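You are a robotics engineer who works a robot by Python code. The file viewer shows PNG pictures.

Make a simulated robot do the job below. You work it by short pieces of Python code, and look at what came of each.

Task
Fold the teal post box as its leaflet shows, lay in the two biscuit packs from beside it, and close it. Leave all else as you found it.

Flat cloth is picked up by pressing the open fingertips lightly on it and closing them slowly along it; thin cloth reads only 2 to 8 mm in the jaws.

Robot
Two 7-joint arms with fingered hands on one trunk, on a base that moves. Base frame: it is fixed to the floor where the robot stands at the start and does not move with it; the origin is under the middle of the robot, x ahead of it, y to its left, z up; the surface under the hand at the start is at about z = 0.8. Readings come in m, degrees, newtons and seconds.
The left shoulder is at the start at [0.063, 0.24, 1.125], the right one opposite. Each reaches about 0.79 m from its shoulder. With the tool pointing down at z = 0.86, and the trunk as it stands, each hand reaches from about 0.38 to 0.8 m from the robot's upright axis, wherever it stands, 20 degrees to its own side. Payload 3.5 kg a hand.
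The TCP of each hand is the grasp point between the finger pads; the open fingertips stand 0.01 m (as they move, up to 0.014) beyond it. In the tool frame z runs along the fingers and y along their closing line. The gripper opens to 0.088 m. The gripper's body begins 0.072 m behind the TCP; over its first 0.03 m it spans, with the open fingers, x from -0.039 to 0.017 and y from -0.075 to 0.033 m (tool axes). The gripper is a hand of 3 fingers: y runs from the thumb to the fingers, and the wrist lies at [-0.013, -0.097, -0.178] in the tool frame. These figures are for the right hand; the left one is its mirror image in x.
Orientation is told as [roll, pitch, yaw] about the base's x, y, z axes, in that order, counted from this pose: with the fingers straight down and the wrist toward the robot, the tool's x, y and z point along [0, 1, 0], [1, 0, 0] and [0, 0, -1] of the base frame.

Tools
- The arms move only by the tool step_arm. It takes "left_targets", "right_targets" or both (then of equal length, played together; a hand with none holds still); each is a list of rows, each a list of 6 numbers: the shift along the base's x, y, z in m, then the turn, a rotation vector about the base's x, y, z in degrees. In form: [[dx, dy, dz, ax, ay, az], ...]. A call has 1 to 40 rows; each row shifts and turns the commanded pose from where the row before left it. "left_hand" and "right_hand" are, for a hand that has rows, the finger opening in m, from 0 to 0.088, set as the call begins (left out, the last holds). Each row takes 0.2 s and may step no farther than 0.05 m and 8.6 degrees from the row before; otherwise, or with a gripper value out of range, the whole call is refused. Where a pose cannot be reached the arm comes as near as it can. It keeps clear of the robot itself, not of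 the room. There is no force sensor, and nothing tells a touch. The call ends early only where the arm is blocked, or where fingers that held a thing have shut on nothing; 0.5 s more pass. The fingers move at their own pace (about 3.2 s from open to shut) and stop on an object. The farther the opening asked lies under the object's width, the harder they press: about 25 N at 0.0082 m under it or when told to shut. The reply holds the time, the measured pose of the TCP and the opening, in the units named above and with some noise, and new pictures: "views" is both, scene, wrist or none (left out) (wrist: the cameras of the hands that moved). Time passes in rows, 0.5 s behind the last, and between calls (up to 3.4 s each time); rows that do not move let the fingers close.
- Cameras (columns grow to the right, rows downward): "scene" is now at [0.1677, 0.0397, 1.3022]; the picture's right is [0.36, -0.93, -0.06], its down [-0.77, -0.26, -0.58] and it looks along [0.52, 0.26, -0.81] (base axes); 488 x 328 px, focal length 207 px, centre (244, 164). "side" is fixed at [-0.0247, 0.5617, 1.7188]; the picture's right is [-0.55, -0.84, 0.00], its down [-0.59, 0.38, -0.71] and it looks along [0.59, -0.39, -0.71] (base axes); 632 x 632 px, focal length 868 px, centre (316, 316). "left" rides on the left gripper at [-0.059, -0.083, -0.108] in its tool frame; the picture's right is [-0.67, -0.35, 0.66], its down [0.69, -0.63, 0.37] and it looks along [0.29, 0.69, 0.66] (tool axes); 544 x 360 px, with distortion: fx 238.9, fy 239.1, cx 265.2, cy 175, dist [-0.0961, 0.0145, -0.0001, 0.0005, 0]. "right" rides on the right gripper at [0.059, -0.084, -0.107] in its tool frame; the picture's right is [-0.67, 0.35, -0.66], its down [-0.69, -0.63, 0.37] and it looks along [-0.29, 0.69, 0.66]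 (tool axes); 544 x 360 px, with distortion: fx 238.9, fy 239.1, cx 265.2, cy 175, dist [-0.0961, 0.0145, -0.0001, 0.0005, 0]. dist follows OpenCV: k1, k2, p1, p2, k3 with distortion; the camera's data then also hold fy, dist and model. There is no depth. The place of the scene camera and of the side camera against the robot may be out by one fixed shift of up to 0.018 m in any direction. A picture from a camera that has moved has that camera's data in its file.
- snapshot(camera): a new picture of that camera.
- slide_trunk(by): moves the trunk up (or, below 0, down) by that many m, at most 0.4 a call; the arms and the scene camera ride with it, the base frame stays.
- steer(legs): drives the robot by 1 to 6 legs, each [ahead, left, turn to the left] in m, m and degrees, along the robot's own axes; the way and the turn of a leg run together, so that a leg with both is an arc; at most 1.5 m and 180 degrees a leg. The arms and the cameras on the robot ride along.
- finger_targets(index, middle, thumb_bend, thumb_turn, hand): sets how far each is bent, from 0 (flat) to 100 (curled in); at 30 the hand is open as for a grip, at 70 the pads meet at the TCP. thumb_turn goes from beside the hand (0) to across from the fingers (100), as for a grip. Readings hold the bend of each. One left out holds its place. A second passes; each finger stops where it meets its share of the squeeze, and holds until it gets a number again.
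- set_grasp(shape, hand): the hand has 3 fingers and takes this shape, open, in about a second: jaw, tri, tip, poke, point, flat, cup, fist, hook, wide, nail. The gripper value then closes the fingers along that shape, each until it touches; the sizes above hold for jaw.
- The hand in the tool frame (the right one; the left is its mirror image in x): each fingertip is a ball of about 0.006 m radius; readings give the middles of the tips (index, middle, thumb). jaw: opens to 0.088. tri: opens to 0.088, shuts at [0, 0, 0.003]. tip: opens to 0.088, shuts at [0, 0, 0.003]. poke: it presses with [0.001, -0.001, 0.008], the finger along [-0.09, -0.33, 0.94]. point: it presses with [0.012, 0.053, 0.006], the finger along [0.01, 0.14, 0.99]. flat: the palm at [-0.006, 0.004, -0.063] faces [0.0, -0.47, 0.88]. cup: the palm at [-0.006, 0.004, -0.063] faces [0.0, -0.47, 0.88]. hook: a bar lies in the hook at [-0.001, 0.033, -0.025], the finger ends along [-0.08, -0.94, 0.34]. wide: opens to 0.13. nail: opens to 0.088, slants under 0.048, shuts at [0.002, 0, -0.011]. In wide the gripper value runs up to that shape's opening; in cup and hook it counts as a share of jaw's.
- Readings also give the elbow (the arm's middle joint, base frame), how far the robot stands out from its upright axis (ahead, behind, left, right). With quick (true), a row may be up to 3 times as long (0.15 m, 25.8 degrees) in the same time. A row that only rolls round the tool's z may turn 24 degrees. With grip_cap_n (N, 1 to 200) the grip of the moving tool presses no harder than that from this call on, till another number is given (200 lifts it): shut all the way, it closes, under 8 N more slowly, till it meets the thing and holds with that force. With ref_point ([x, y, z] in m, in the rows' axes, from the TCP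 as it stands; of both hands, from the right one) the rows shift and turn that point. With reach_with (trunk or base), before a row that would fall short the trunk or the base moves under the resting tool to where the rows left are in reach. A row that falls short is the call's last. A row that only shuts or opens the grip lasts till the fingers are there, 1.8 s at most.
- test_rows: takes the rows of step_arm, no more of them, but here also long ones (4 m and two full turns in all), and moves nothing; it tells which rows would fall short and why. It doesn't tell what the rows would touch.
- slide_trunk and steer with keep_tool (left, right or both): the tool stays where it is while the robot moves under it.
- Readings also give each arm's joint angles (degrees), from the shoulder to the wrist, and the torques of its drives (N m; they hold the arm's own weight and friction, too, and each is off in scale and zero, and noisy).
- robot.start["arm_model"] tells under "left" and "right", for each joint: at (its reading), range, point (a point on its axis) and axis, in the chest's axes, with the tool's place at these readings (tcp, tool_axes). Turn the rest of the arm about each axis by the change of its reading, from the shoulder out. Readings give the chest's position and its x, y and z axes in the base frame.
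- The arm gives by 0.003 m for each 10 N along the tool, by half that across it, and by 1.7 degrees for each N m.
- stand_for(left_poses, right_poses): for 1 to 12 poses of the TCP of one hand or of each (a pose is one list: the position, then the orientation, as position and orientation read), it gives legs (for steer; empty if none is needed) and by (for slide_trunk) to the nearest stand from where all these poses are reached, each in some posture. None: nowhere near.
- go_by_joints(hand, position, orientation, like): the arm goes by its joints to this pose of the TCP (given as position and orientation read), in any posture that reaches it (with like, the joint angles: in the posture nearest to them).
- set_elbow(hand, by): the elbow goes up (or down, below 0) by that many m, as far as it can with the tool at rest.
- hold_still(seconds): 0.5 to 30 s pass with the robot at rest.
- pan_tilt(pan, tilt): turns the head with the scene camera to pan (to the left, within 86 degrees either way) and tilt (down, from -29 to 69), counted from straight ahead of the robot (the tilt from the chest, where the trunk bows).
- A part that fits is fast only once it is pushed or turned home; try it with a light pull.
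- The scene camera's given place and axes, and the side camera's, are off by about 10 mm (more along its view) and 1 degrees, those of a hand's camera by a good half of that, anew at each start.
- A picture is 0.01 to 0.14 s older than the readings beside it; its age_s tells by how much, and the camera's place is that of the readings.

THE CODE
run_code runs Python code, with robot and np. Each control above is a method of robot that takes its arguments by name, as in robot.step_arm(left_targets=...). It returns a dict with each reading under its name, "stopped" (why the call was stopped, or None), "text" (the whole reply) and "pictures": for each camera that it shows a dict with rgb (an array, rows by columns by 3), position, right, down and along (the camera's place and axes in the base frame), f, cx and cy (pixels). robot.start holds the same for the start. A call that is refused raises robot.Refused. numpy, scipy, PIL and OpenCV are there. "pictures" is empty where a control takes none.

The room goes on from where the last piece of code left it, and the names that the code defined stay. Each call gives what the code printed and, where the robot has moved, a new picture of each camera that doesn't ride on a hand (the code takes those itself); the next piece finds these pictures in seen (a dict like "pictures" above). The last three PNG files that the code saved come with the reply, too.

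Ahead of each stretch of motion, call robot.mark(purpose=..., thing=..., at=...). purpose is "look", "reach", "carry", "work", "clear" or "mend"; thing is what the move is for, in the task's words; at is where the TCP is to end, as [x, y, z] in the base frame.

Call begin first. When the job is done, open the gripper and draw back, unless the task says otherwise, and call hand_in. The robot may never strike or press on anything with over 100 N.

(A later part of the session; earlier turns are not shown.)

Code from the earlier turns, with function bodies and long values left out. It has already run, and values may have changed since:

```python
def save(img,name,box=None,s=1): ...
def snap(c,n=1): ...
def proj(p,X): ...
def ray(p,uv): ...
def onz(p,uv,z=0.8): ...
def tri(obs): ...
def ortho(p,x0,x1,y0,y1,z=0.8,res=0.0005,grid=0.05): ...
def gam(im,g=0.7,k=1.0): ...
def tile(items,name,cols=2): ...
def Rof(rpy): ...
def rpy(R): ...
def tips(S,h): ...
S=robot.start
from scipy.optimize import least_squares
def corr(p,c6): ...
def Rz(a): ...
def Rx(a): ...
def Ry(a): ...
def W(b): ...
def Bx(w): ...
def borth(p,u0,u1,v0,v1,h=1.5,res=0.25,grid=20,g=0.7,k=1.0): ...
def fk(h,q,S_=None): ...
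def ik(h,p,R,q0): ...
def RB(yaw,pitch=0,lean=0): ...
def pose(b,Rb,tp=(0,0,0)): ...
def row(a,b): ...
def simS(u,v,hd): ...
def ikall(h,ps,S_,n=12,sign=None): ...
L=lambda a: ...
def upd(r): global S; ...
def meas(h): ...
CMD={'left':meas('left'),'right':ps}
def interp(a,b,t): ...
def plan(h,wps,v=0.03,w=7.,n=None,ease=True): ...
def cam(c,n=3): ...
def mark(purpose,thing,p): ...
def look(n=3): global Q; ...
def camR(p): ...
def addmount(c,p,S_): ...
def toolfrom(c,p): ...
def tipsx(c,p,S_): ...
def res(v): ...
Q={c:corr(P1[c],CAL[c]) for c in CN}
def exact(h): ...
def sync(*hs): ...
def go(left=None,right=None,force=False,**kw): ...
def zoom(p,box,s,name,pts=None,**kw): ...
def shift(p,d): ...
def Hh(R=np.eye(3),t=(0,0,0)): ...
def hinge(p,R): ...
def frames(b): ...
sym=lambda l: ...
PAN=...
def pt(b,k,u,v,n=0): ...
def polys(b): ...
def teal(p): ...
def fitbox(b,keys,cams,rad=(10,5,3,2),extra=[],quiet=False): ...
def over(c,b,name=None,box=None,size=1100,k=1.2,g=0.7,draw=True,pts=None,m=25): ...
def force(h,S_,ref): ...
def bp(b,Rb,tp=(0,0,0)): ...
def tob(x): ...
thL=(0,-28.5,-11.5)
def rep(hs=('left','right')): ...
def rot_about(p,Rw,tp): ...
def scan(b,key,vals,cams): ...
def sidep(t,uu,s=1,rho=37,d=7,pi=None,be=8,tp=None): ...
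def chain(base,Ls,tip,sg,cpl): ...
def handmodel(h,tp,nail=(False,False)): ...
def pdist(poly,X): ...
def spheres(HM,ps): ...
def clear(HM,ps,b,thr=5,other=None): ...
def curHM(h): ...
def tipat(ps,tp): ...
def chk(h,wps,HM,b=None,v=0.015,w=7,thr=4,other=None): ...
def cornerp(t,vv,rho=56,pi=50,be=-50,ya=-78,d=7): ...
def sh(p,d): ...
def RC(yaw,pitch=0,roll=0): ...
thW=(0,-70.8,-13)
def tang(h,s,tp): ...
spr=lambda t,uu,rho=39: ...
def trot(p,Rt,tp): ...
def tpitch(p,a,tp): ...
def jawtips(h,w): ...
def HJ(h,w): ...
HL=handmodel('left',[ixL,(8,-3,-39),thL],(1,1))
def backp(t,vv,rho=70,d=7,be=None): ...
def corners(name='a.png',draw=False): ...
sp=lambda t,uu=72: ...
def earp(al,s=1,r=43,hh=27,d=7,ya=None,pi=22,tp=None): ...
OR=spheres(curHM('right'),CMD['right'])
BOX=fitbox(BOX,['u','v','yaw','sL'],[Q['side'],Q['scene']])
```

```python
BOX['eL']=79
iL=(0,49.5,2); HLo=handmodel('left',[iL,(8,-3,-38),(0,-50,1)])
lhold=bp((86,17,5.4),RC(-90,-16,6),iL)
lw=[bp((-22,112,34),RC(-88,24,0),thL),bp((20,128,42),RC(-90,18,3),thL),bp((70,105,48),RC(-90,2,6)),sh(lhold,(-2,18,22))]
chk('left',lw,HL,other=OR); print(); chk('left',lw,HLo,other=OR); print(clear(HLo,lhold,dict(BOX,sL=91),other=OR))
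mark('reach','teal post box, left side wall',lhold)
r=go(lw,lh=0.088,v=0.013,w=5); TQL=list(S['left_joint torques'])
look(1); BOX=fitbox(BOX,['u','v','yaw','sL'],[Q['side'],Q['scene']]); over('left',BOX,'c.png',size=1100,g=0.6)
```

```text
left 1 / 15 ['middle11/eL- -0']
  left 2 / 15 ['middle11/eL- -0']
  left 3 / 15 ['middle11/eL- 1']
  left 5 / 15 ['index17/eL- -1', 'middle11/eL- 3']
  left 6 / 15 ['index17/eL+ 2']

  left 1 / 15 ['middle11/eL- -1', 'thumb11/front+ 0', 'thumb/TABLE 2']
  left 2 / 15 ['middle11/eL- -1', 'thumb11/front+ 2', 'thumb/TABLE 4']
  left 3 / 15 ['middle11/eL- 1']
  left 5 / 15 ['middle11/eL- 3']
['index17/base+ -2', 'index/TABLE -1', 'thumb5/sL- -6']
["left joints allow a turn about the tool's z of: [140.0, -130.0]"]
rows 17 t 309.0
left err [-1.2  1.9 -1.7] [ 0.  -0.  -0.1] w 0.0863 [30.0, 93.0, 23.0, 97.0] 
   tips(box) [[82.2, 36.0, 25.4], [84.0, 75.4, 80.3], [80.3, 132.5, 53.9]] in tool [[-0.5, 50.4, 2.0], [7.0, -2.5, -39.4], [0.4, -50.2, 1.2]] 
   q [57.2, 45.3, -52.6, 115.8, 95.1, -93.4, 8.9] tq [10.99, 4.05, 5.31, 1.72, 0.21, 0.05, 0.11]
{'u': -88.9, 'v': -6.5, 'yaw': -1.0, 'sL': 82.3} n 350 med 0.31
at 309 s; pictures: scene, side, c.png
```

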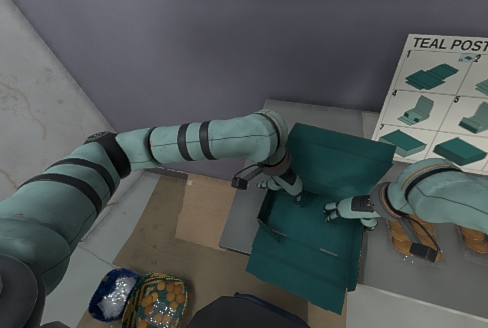

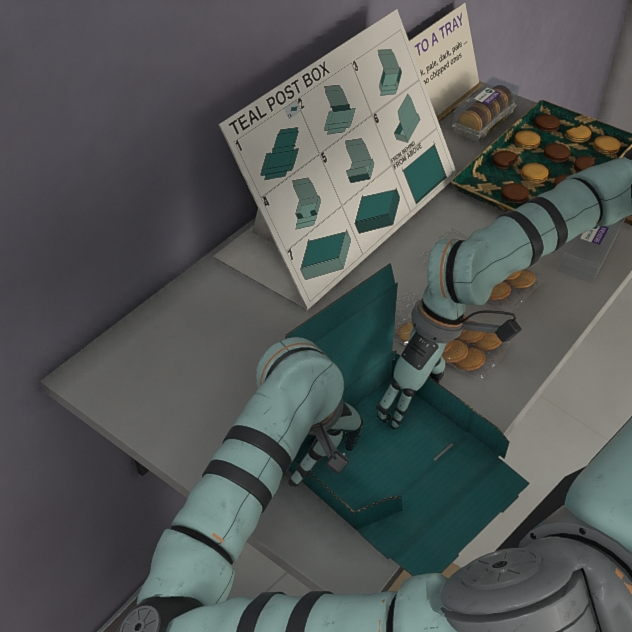

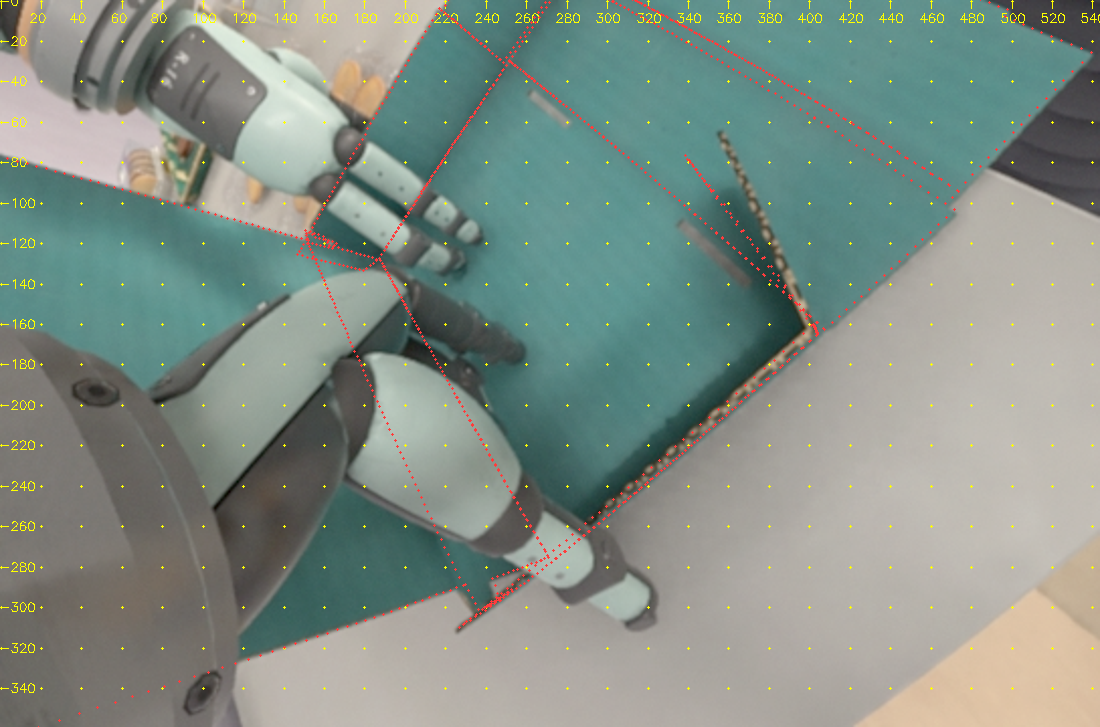

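```python
def ang(key,a,c,uv,b=None):
    b=b or BOX; p=Q[c] if isinstance(c,str) else c
    s=least_squares(lambda v:proj(p,W(pt(dict(b,**{key:v[0]}),*a)))-uv,[b[key]]); return round(float(s.x[0]),1),np.round(s.fun,1)
print(ang('eL',('eL',-56.8,141),'left',(356,65))); BOX['eL']=69
CMD['left']=shift(CMD['left'],(-1.1,2,-1.3))
lhold=bp((86,23,5.3),RC(-90,-16,6),iL)
mark('work','teal post box, left side wall',lhold)
r=go([sh(lhold,(0,11,4.5)),sh(lhold,(0,0,3.5)),lhold],v=0.004); print(force('left',S,TQL))
look(1); BOX['sL']=90; BOX=fitbox(BOX,['u','v','yaw','sL'],[Q['side'],Q['scene']]); over('left',BOX,'c.png',size=1100,g=0.6)
```

```text
(68.3, array([-0.4, -0.7]))
["left joints allow a turn about the tool's z of: [130.0, -130.0]"]
rows 10 t 311.5
left err [-0.9  0.9  0.4] [-0.  -0.  -0.2] w 0.0829 [30.0, 93.0, 34.0, 97.0] 
   tips(box) [[84.5, 23.0, 5.4], [86.4, 62.4, 60.3], [82.4, 119.7, 34.3]] in tool [[-0.5, 50.4, 2.0], [7.0, -2.5, -39.4], [0.2, -50.5, 0.8]] 
   q [56.4, 42.0, -54.2, 112.7, 91.6, -92.0, 7.7] tq [9.76, 2.82, 4.29, 1.58, 0.15, 0.14, 0.1]
[-0.2345  2.8933  4.3944]
{'u': -88.9, 'v': -6.5, 'yaw': -1.0, 'sL': 93.6} n 369 med 0.34
at 311 s; pictures: scene, side, c.png
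```

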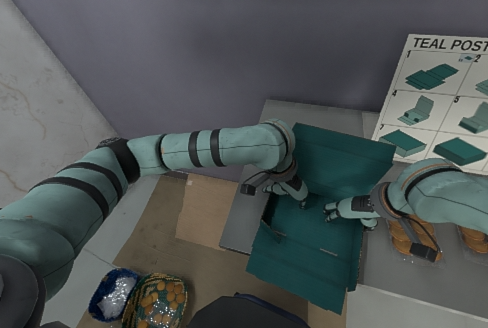

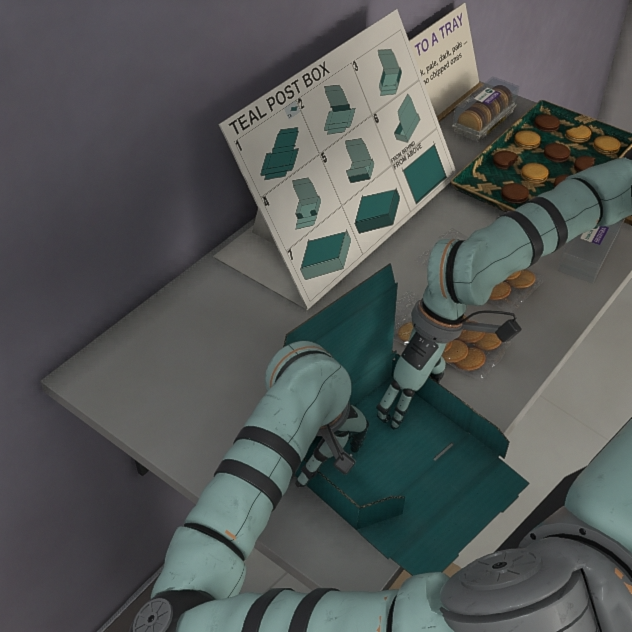

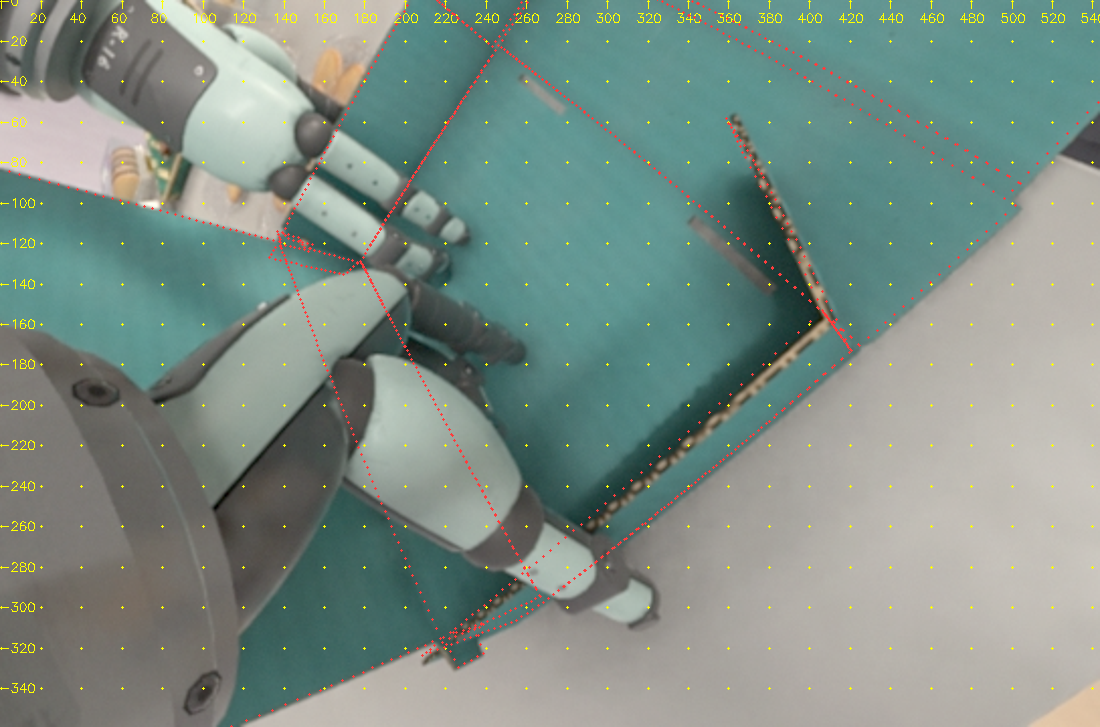

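```python
HRw=HJ('right',130); OL=spheres(curHM('left'),CMD['left']); BOX.update(sL=91.5,sR=91)
ep=lambda u,v,ya=90,hh=29,pi=0:bp((u,v,hh),RC(ya,pi,-10),thW)
rw=[sh(CMD['right'],(-2,-8,10)),bp((35,-150,32),RC(92,-5,-8),thW),ep(-30,-138,98)]
chk('right',rw,HRw,other=OL); print(); chk('right',rw,curHM('right'),other=OL)
def pushed(HM,ps,key,a0,a1,parts):
    for a in np.arange(a0,a1,1.):
        T=frames(dict(BOX,**{key:a}))[key]; s=np.concatenate([spheres(HM,ps)[k] for k in parts]); X=(s[:,:3]-T[:3,3])@T[:3,:3]
        if (pdist(PAN[key],X)-s[:,3]-.75).min()>0: return a
rw2=[ep(-33,-112,98),ep(-31,-92,98),ep(-25,-78,97),ep(-14,-72,93),ep(0,-71,91),ep(10,-71,91),ep(22,-71,91.5)]
aL,aR=68,0; cur=rw[-1]
for ps in rw2:
    for t in np.linspace(.1,1,10):
        q=interp(cur,ps,t); aR=pushed(HRw,q,'eR',aR,170,['thumb','thenar']); aL=pushed(HRw,q,'eL',aL,170,['index','middle'])
    cur=ps; print(aL,aR,clear(HRw,ps,dict(BOX,eL=aL,eR=aR),3,other=OL))
go(right=rw+rw2,test=True,v=0.012)
```

```text
right 1 / 11 ['index17/base+ 1', 'index/TABLE 3', 'middle17/base+ 2', 'middle/TABLE 4']
  right 3 / 11 ['index17/base+ 3', 'thumb4/sR- 4']
  right 4 / 11 ['index17/base+ 0', 'index/TABLE 2', 'middle17/base+ 2', 'middle/TABLE 4', 'thumb3/sR- -0']
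  right 5 / 11 ['index17/base+ -2', 'index/TABLE -1', 'middle17/base+ -1', 'middle/TABLE 1', 'thumb2/sR- -4', 'thenar11/sR- -1']
  right 6 / 11 ['index17/base+ -1', 'index/TABLE 1', 'middle17/base+ 1', 'middle/TABLE 3', 'thumb2/sR- -5', 'thenar11/sR- -2']
  right 7 / 11 ['index17/base+ 1', 'index17/front+ 1', 'index/TABLE 2', 'middle17/base+ 2', 'thumb4/sR- -7', 'thumb2/eR- -7', 'thenar11/sR- -2', 'thenar11/eR- -1']
  right 8 / 11 ['index17/front+ 2', 'index/TABLE 4', 'middle17/base+ 4', 'middle17/front+ 4', 'thumb11/sR+ 4', 'thumb2/eR+ -8', 'thenar11/eR+ -1']
  right 9 / 11 ['index17/front+ 3', 'thumb2/eR+ -6', 'thenar11/eR+ -1']
  right 10 / 11 ['thumb2/eR+ -4', 'thenar11/eR+ -0']
  right 11 / 11 ['thumb2/eR+ -3', 'thenar11/eR+ 1']
68.0 0.0 ['thumb11/eR- 2']
68.0 30.0 ['thumb11/eR- 1']
68.0 53.0 ['thumb11/eR- 0']
77.0 74.0 ['middle17/eL- 0', 'thumb11/eR- 1']
110.0 98.0 ['middle17/eL- 0', 'thumb11/eR- 0']
126.0 116.0 ['middle17/eL- 0', 'thumb11/eR- 0']
138.0 132.0 ['middle17/eL- 0', 'thumb11/eR- 0']
25 every row is in reach
right fingertips at the last pose, as now bent (base frame): [[0.433, 0.179, 0.814], [0.448, 0.182, 0.816], [0.453, 0.103, 0.815]]
at 311 s; pictures: scene, side
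```

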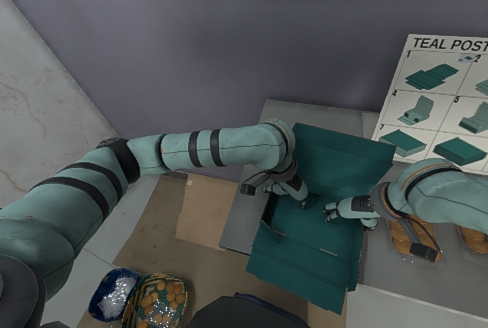

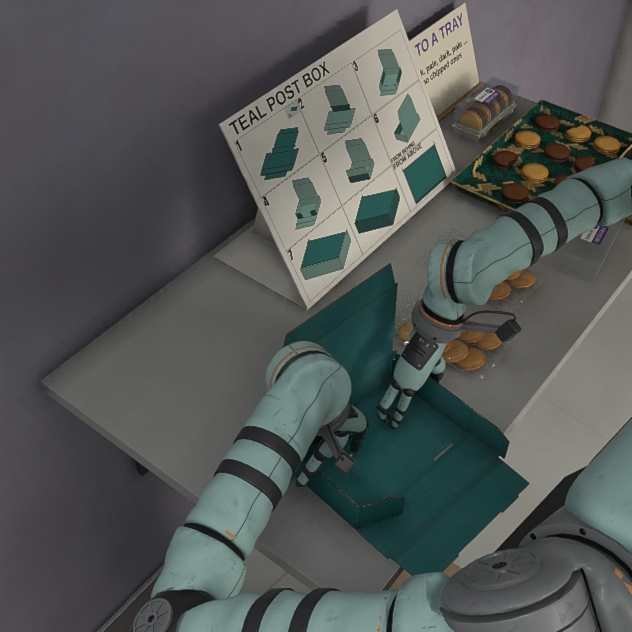

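```python
import inspect
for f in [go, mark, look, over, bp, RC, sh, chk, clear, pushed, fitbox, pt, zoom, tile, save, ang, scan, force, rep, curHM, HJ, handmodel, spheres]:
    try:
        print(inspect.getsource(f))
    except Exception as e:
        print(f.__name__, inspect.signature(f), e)
print(BOX)
```

```text
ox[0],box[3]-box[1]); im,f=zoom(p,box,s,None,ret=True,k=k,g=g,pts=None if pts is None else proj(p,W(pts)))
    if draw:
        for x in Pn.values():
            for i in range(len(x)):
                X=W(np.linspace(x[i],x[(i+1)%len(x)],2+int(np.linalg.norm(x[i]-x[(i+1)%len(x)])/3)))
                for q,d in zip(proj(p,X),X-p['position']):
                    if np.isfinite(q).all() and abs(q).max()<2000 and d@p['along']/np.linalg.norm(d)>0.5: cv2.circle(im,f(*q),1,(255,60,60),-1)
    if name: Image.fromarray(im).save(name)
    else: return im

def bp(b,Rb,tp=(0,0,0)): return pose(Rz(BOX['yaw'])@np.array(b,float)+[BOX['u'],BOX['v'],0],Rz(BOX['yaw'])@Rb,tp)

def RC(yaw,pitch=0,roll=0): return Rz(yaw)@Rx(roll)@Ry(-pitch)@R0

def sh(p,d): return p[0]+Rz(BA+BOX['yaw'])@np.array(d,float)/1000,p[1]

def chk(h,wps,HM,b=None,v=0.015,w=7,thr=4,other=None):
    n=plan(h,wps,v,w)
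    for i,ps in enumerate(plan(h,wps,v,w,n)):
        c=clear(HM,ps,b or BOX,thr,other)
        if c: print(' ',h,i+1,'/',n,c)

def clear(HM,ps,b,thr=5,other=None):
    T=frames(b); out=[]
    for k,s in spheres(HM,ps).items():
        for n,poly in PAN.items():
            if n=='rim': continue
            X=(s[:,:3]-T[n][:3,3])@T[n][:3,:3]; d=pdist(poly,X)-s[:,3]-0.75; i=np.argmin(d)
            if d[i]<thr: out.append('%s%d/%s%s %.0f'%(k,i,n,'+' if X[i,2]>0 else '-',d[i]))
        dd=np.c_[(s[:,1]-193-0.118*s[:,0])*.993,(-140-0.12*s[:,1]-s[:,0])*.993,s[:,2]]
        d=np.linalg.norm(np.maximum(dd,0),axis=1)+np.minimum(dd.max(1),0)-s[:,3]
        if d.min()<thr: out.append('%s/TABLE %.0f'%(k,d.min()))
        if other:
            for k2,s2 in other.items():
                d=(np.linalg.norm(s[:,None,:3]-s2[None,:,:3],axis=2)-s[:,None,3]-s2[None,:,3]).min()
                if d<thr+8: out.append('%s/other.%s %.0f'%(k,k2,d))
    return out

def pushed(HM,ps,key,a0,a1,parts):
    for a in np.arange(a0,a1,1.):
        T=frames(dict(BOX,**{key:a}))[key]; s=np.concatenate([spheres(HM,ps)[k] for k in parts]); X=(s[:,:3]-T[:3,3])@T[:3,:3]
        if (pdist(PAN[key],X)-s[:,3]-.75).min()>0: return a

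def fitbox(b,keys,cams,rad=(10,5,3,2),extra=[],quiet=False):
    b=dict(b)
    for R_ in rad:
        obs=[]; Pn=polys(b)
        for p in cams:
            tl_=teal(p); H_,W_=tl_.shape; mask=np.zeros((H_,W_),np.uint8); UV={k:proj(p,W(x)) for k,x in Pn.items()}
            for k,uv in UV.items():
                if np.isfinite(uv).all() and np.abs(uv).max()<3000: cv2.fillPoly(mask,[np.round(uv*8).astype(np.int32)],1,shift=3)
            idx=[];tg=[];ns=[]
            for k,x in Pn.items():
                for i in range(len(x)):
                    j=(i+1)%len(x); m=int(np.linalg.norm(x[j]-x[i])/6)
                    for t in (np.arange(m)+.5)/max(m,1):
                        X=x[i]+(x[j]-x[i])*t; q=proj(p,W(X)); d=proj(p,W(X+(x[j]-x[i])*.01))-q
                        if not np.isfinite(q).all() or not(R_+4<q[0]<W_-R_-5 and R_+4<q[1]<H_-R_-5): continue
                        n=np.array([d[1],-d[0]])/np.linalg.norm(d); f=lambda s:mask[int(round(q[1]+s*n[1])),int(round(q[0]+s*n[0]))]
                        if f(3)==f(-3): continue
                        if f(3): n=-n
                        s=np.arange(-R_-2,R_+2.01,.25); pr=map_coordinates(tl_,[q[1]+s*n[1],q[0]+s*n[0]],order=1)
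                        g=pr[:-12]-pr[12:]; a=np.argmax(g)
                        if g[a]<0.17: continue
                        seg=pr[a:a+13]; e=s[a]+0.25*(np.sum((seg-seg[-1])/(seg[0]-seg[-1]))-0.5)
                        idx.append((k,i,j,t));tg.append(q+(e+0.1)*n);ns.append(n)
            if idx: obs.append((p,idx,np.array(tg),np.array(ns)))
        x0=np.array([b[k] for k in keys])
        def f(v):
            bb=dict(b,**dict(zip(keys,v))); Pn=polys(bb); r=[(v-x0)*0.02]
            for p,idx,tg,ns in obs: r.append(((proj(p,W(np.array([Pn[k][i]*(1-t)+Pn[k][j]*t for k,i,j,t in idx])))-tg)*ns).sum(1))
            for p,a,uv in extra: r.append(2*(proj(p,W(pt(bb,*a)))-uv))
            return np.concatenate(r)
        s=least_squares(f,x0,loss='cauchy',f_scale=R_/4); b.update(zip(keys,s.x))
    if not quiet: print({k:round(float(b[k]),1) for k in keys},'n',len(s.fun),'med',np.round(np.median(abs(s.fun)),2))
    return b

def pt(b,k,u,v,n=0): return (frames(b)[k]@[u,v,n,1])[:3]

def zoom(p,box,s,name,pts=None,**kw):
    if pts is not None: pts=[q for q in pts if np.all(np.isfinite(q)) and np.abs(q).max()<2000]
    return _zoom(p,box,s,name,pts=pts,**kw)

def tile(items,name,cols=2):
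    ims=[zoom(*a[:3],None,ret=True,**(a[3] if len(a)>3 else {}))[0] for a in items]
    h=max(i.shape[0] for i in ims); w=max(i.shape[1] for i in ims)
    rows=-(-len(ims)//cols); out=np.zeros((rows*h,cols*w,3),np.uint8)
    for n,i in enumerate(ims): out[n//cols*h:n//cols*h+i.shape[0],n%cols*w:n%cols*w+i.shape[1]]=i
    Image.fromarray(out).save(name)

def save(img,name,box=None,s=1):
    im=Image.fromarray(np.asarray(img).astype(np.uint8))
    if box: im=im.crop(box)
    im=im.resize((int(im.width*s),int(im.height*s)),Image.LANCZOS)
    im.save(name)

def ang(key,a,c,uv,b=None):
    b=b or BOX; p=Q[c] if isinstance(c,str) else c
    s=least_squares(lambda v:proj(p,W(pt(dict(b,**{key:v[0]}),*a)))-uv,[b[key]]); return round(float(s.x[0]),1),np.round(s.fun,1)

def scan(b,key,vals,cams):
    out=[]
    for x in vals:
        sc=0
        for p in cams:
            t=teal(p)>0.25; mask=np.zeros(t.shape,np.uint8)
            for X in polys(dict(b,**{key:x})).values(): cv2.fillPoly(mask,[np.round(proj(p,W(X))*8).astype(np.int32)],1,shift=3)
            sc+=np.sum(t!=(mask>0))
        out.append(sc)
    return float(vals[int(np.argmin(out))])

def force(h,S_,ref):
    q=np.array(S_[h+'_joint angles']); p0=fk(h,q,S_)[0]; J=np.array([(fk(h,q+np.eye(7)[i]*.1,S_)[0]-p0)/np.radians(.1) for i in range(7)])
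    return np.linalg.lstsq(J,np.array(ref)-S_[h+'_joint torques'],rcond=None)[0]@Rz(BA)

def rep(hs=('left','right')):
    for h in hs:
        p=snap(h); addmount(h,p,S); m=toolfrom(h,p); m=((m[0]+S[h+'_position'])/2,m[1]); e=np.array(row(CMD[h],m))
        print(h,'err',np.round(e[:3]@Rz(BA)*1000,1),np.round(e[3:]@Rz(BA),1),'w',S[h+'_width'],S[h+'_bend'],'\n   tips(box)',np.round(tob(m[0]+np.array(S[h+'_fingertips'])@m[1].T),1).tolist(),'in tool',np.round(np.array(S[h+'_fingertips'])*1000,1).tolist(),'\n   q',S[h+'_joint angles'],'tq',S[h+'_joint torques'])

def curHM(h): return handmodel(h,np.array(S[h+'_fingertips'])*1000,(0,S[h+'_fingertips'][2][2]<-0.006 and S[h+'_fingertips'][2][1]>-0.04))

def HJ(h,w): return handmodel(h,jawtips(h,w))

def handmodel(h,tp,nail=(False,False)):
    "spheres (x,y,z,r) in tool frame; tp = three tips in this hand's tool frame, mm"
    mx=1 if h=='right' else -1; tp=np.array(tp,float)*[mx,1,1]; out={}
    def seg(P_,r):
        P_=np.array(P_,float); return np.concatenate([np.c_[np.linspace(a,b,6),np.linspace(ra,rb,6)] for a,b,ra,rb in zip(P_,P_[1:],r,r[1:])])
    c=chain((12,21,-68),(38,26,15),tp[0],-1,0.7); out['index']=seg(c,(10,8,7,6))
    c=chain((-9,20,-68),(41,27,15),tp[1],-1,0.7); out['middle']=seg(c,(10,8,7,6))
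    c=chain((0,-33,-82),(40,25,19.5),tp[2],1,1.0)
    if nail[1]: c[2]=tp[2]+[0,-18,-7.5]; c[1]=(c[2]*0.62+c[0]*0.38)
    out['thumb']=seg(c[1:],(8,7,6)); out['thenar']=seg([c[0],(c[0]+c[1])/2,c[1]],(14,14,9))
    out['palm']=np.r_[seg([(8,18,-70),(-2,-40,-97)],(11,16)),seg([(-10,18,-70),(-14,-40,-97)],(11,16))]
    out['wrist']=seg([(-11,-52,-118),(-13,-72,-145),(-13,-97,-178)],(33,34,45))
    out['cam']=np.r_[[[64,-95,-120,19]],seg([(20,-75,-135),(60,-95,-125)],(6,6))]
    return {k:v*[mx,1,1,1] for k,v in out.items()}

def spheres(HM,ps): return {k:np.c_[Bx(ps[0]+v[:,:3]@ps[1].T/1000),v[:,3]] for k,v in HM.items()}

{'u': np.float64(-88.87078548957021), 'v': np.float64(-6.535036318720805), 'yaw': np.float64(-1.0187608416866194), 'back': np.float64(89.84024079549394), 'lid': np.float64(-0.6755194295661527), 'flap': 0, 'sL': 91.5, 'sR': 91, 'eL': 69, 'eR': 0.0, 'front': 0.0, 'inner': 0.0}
at 311 s; pictures: none, as the robot has not moved
```

```python
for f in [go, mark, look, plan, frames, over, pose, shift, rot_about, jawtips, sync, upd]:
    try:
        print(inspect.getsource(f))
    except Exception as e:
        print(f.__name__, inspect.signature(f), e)
print({k:v.tolist() for k,v in PAN.items()})
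look(3)
save(Q['side']['rgb'],'a.png',s=1.5); save(Q['scene']['rgb'],'b.png',s=2)
tile([(Q['left'],(0,0,544,360),1.5),(Q['right'],(0,0,544,360),1.5)],'c.png',cols=1)
```

```text
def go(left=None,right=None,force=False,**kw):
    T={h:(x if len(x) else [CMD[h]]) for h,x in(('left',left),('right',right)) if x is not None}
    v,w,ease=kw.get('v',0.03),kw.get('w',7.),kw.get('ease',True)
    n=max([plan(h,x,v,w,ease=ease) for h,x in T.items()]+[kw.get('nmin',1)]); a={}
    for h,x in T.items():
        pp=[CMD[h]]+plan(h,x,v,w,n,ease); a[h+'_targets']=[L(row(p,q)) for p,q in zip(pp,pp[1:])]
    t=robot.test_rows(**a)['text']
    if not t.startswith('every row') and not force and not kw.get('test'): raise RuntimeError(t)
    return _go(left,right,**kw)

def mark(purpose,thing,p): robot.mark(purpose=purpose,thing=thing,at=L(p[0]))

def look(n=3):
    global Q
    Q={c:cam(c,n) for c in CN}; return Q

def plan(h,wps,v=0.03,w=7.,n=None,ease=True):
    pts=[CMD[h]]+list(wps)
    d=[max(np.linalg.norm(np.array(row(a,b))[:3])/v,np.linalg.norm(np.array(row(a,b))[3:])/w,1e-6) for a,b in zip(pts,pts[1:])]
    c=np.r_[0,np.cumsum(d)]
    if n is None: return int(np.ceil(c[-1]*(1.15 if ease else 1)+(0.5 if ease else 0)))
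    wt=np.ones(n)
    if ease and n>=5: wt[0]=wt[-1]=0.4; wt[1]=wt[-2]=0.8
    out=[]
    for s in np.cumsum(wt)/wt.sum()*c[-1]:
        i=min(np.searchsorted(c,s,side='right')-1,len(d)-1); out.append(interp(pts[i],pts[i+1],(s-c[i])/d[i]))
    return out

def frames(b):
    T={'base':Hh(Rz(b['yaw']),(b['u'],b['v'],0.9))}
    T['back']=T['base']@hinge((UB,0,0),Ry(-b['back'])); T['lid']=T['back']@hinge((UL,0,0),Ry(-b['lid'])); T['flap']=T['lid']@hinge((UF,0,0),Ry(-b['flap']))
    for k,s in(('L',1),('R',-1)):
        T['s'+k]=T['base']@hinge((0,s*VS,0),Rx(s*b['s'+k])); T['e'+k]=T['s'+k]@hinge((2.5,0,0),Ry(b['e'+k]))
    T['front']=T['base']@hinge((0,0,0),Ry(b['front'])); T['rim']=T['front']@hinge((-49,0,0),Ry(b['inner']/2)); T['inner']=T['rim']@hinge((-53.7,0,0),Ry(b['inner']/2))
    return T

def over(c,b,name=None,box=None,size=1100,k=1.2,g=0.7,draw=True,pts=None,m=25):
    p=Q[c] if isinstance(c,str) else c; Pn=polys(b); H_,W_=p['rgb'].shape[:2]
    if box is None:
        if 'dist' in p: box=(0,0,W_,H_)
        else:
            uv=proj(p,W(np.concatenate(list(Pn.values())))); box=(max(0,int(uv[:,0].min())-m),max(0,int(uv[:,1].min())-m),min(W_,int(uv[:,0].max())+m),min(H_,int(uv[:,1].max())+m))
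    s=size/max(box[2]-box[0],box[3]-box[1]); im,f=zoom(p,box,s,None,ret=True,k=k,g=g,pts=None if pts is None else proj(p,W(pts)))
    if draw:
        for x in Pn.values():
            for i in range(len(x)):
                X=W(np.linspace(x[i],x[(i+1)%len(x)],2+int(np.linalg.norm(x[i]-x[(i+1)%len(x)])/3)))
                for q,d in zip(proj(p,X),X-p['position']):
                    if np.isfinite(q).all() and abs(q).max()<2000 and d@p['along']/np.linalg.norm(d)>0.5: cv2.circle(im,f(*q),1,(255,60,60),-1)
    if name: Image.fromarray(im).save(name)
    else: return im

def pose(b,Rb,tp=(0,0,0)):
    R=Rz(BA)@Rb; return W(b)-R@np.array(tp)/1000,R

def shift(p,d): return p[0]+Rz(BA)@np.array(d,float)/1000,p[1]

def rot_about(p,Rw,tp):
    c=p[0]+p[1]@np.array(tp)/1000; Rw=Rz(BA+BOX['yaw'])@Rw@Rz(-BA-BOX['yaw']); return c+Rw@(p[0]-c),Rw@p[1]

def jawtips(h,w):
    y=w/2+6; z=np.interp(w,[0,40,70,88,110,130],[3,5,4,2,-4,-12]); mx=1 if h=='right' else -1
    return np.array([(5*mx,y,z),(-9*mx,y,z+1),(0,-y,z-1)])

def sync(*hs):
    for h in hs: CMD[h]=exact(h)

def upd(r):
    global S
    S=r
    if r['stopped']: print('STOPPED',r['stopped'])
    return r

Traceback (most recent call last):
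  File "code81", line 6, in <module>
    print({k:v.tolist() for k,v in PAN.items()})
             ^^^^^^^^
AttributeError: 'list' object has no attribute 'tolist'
at 311 s; pictures: none, as the robot has not moved
```

```python
print({k:np.round(np.array(v),1).tolist() for k,v in PAN.items()})
look(3)
save(Q['side']['rgb'],'a.png',s=1.5); save(Q['scene']['rgb'],'b.png',s=2)
tile([(Q['left'],(0,0,544,360),1.5),(Q['right'],(0,0,544,360),1.5)],'c.png',cols=1)
```

```text
{'base': [[0.0, 103.6], [137.5, 103.6], [137.5, -103.6], [0.0, -103.6]], 'back': [[137.5, 101.3], [172.5, 101.3], [174.0, 109.5], [185.0, 109.5], [185.5, 100.0], [186.5, 100.0], [186.5, -100.0], [185.5, -100.0], [185.0, -109.5], [174.0, -109.5], [172.5, -101.3], [137.5, -101.3]], 'lid': [[186.5, 100.0], [316.5, 100.0], [316.5, -100.0], [186.5, -100.0]], 'flap': [[316.5, 96.0], [358.3, 84.3], [358.3, -84.3], [316.5, -96.0]], 'front': [[0, 104], [-49, 104], [-49, -104], [0, -104]], 'rim': [[-49.0, 101.0], [-53.7, 101.0], [-53.7, -101.0], [-49.0, -101.0]], 'inner': [[-53.7, 100.5], [-100.7, 98.5], [-100.7, 74.0], [-102.7, 73.0], [-102.7, 42.0], [-100.7, 41.0], [-100.7, -41.0], [-102.7, -42.0], [-102.7, -73.0], [-100.7, -74.0], [-100.7, -98.5], [-53.7, -100.5]], 'sL': [[2.5, 103.6], [137.5, 103.6], [149.4, 108.5], [149.4, 152.3], [142.3, 152.3], [139.7, 148.0], [139.7, 135.0], [135.5, 135.0], [135.5, 148.0], [133.0, 152.3], [2.5, 152.3]], 'eL': [[2.5, 106.3], [2.5, 151.0], [-37.0, 151.0], [-56.8, 141.0], [-56.8, 106.3]], 'sR': [[2.5, -103.6], [137.5, -103.6], [149.4, -108.5], [149.4, -152.3], [142.3, -152.3], [139.7, -148.0], [139.7, -135.0], [135.5, -135.0], [135.5, -148.0], [133.0, -152.3], [2.5, -152.3]], 'eR': [[2.5, -106.3], [2.5, -151.0], [-37.0, -151.0], [-56.8, -141.0], [-56.8, -106.3]]}
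at 311 s; pictures: a.png, b.png, c.png
```

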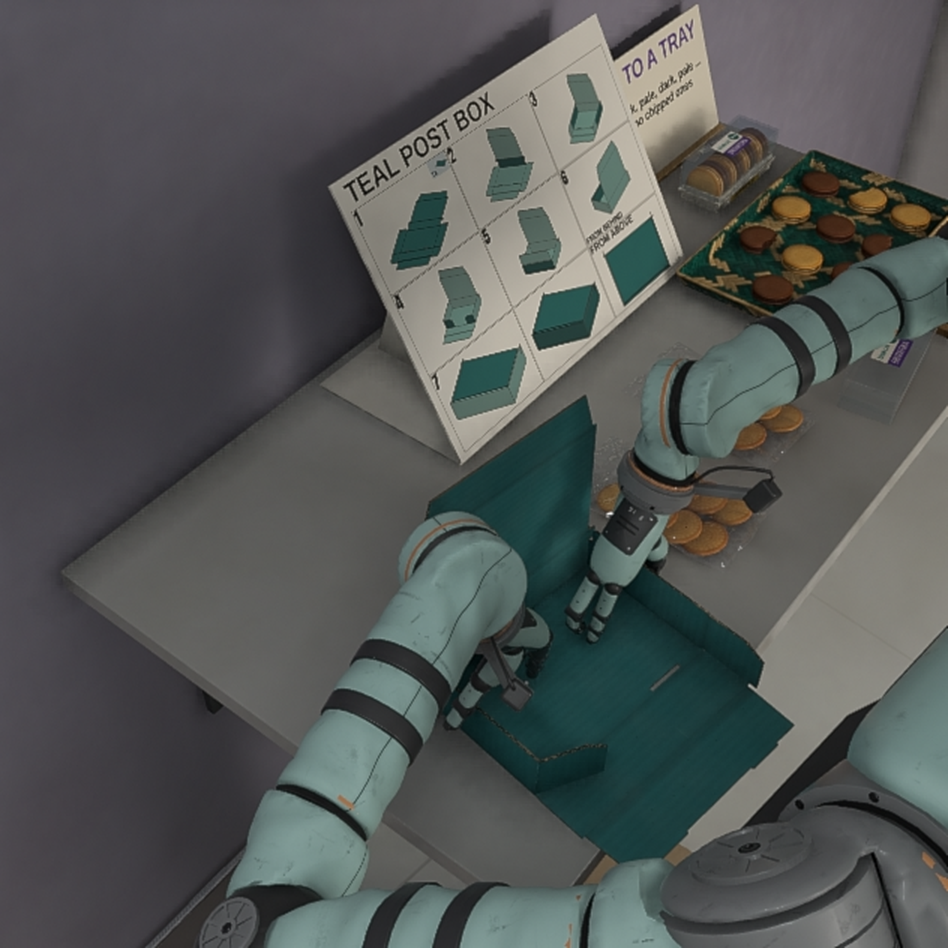

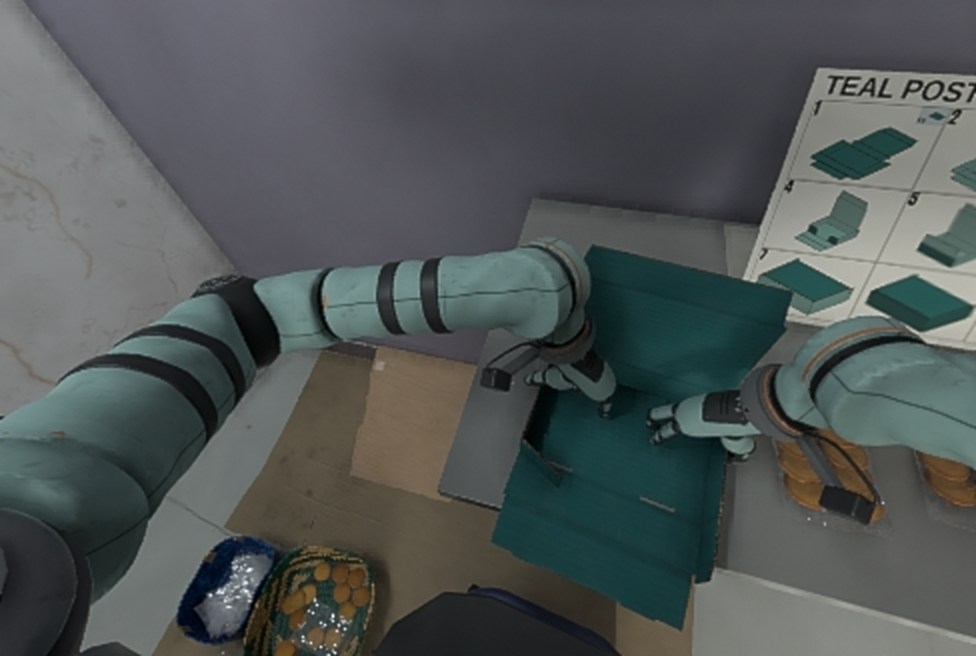

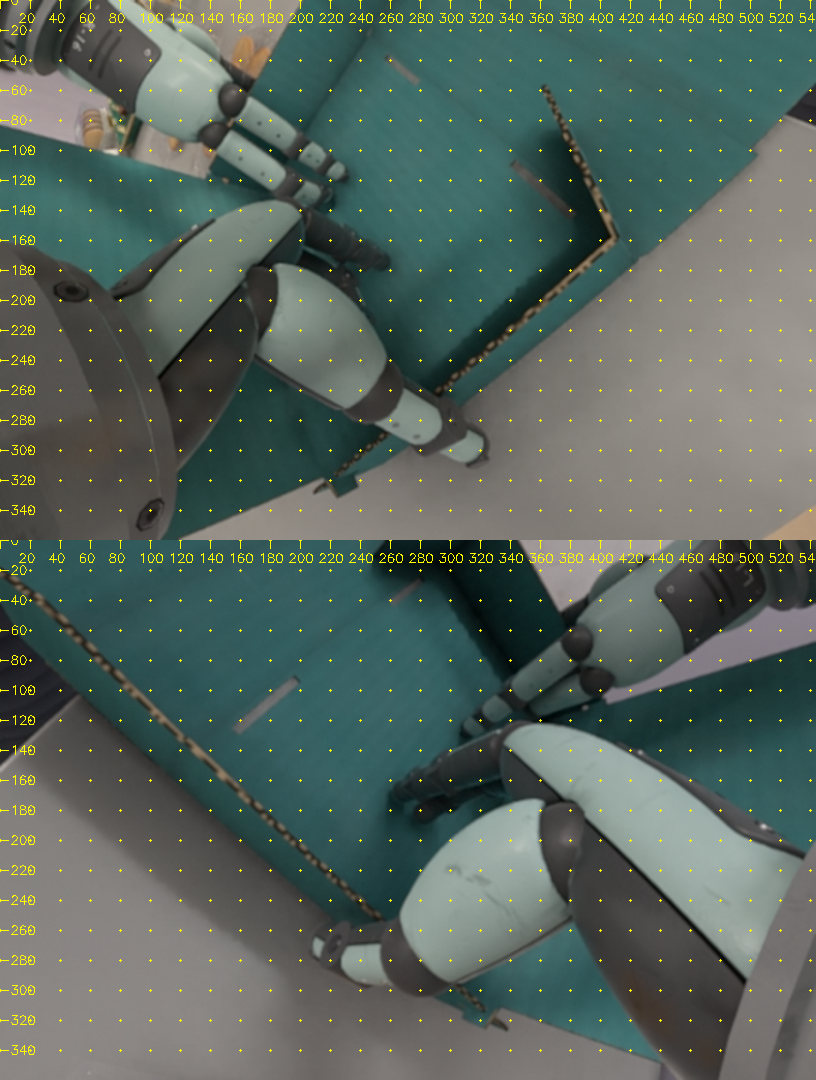

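```python
ep=lambda u,v,ya=90,hh=29,pi=0:bp((u,v,hh),RC(ya,pi,-10),thW)
rw=[sh(CMD['right'],(-2,-8,10)),bp((35,-150,32),RC(92,-5,-8),thW),ep(-30,-138,98)]
rw2=[ep(-33,-112,98),ep(-31,-92,98),ep(-25,-78,97),ep(-14,-72,93),ep(0,-71,91),ep(10,-71,91),ep(22,-71,91.5)]
oth=spheres(curHM('left'),CMD['left'])
for w_ in (88,110,130):
    print(w_); chk('right',rw,HJ('right',w_) if w_<130 else HRw,BOX,other=oth)
for p in rw+rw2:
    print(np.round(tob(p[0]+np.array([(5,71,-12),(-9,72,-11),thW])@p[1].T/1000),0).tolist(), pushed(HRw,p,'eR',0,170,['thumb']), pushed(HRw,p,'eL',68,170,['index','middle']), [c for c in clear(HRw,p,BOX,4,oth) if 'other' in c])
print(S['right_width'],S['right_bend'])
```

```text
88
  right 1 / 11 ['index17/base+ 2', 'index/TABLE 4', 'middle17/base+ 2', 'middle/TABLE 4']
  right 3 / 11 ['index17/base+ 4']
  right 4 / 11 ['index17/base+ 1', 'index/TABLE 3', 'middle17/base+ 2', 'middle/TABLE 4']
  right 5 / 11 ['index17/base+ -2', 'index/TABLE 0', 'middle17/base+ -1', 'middle/TABLE 1']
  right 6 / 11 ['index17/base+ -0', 'index/TABLE 2', 'middle17/base+ 1', 'middle/TABLE 3']
  right 7 / 11 ['index17/base+ 1', 'index17/front+ 1', 'index/TABLE 3', 'middle17/base+ 2']
  right 8 / 11 ['index17/front+ 3', 'middle17/front+ 4']
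  right 9 / 11 ['thumb2/eR- 2', 'thenar11/eR- 4']
  right 10 / 11 ['thumb2/eR- 1', 'thenar11/eR- 3']
  right 11 / 11 ['thumb2/eR- -0', 'thenar11/eR- 2']
110
  right 5 / 11 ['index17/base+ 3']
130
[[72.0, -25.0, 23.0], [86.0, -24.0, 23.0], [72.0, -161.0, 63.0]] 0.0 68.0 []
[[27.0, -9.0, 18.0], [41.0, -8.0, 19.0], [35.0, -150.0, 32.0]] 0.0 68.0 []
[[-54.0, 2.0, 27.0], [-41.0, 5.0, 29.0], [-30.0, -138.0, 29.0]] 0.0 68.0 []
[[-57.0, 28.0, 27.0], [-44.0, 31.0, 29.0], [-33.0, -112.0, 29.0]] 0.0 68.0 []
[[-55.0, 48.0, 27.0], [-42.0, 51.0, 29.0], [-31.0, -92.0, 29.0]] 0.0 68.0 []
[[-47.0, 62.0, 27.0], [-33.0, 65.0, 29.0], [-25.0, -78.0, 29.0]] 0.0 68.0 []
[[-26.0, 69.0, 27.0], [-12.0, 71.0, 29.0], [-14.0, -72.0, 29.0]] 0.0 77.0 []
[[-7.0, 71.0, 27.0], [7.0, 72.0, 29.0], [0.0, -71.0, 29.0]] 0.0 110.0 []
[[3.0, 71.0, 27.0], [17.0, 72.0, 29.0], [10.0, -71.0, 29.0]] 0.0 68.0 []
[[14.0, 71.0, 27.0], [27.0, 72.0, 29.0], [22.0, -71.0, 29.0]] 0.0 68.0 []
0.063 [30.0, 30.0, 55.0, 98.0]
at 311 s; pictures: none, as the robot has not moved
```

```python
rw=[sh(CMD['right'],(-2,-8,10)),bp((35,-150,36),RC(92,-5,-8),thW),ep(-30,-138,98)]
mark('reach','right ear of the teal post box',rw[-1])
go(right=rw,rh=0.13,nmin=13)
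look(2)
over('right',BOX,'a.png'); over('side',BOX,'b.png'); over('left',BOX,'c.png')
```

```text
["right joints allow a turn about the tool's z of: [30.0, -250.0]"]
rows 13 t 314.6
right err [ 0.8 -1.4  1.1] [-0.1  0.   0.2] w 0.1288 [13.0, 15.0, 0.0, 100.0] 
   tips(box) [[-53.5, -0.5, 28.0], [-40.0, 1.7, 29.5], [-29.1, -139.5, 30.3]] in tool [[4.8, 70.1, -11.9], [-8.9, 70.4, -11.0], [0.2, -70.9, -13.1]] 
   q [51.8, 57.8, -69.2, 138.0, 69.8, -59.8, 5.4] tq [7.87, 4.47, 3.82, 2.85, 0.07, 0.28, 0.0]
at 320 s; pictures: scene, side, a.png, b.png, c.png
```

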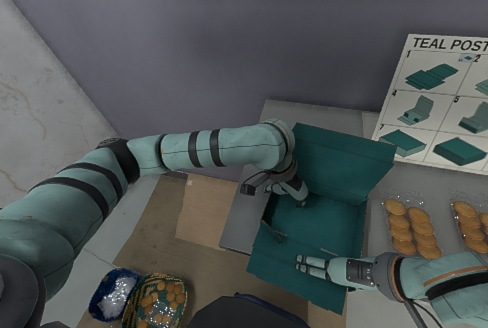

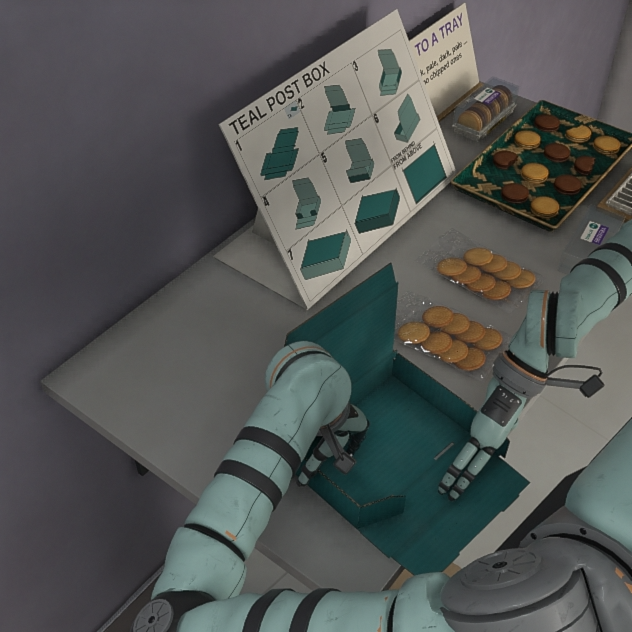

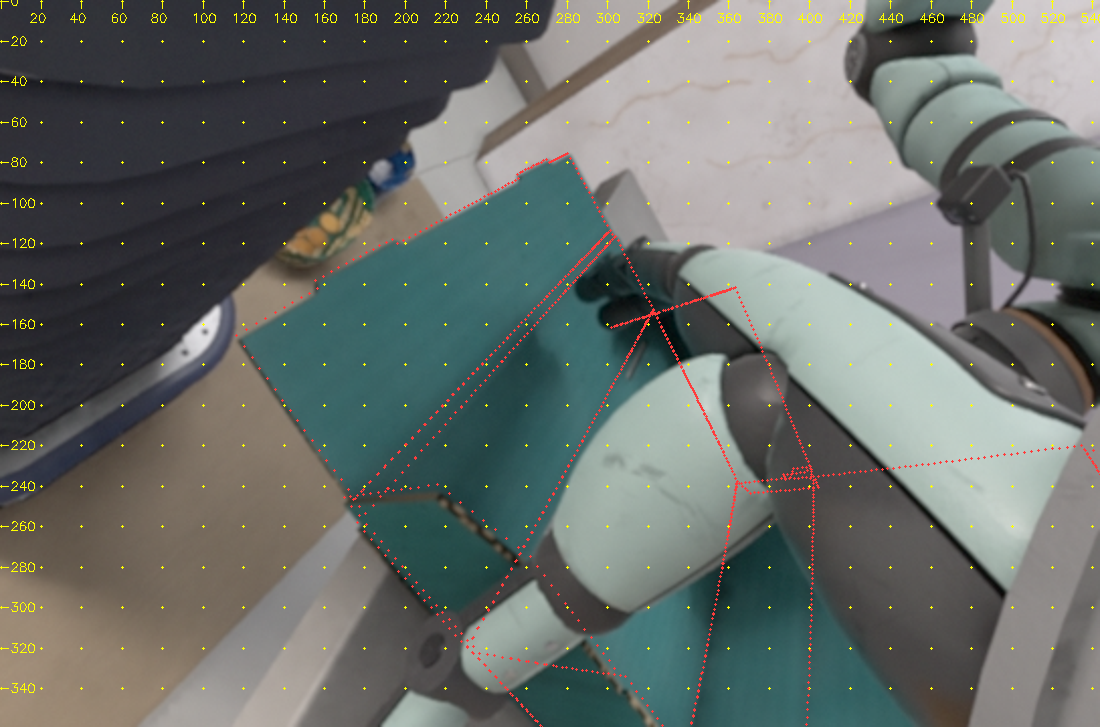

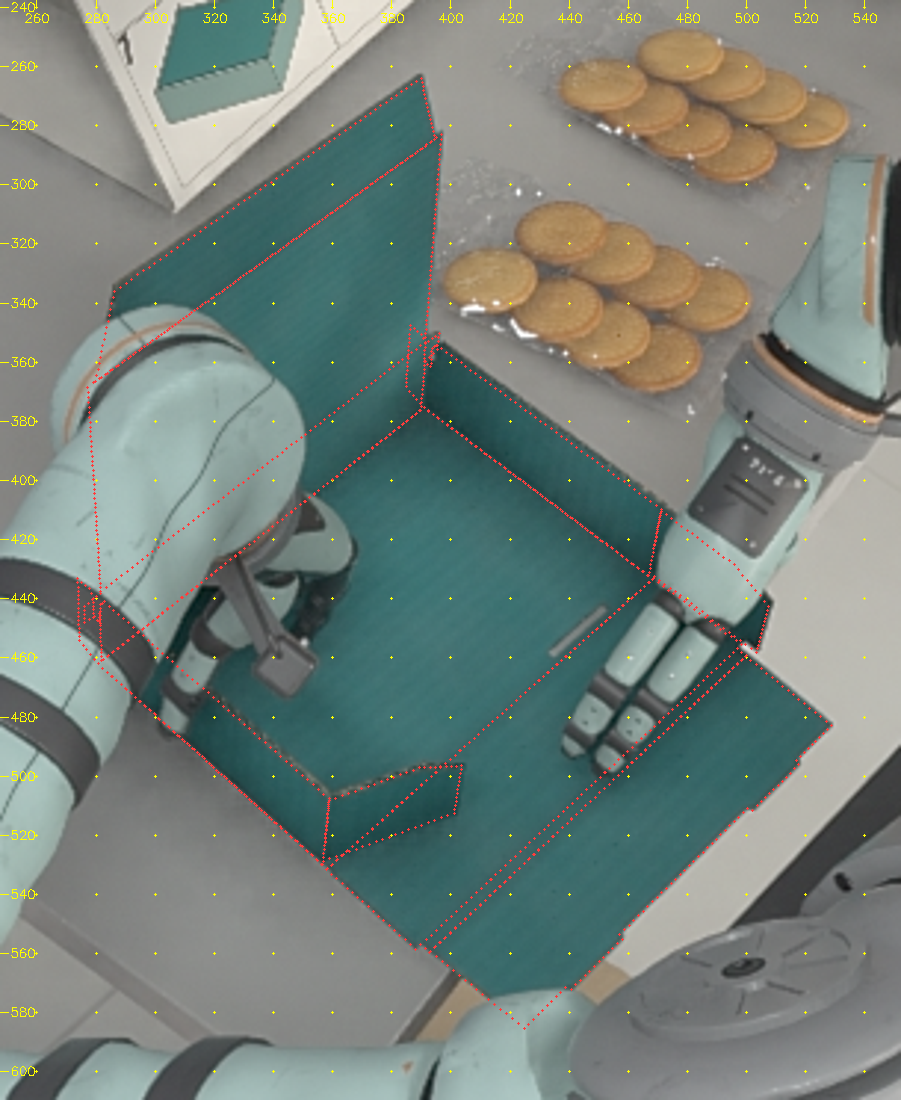

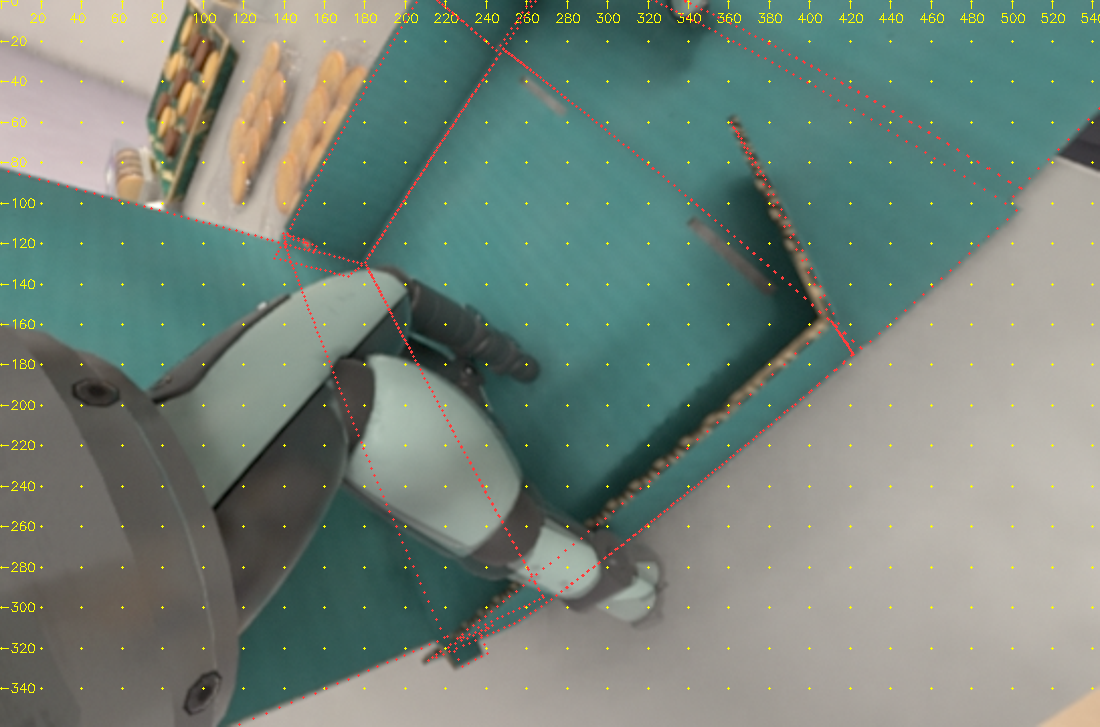

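```python
Qpk=dict(Q)
rw2=[ep(-33,-112,98),ep(-31,-92,98),ep(-25,-78,97),ep(-14,-72,93),ep(0,-71,91),ep(10,-71,91),ep(19,-71,91.5)]
mark('work','ears of the teal post box',rw2[-1])
go(right=rw2,v=0.010)
look(2)
b=dict(BOX,eL=133,eR=127)
over('right',b,'a.png'); over('side',b,'b.png'); over('left',b,'c.png')
```

```text
["right joints allow a turn about the tool's z of: [110.0, -90.0]"]
rows 14 t 324.1
right err [ 0.8 -0.8  0.5] [ 0.1 -0.1  0. ] w 0.1287 [13.0, 15.0, 0.0, 100.0] 
   tips(box) [[11.5, 68.9, 27.7], [25.2, 69.6, 29.2], [19.3, -72.2, 30.2]] in tool [[4.8, 70.1, -11.9], [-8.9, 70.4, -11.0], [0.4, -71.2, -13.9]] 
   q [57.7, 42.7, -67.7, 123.8, 69.8, -65.6, 13.9] tq [9.28, 2.55, 4.33, 2.32, -0.1, 0.2, 0.02]
at 329 s; pictures: scene, side, a.png, b.png, c.png
```

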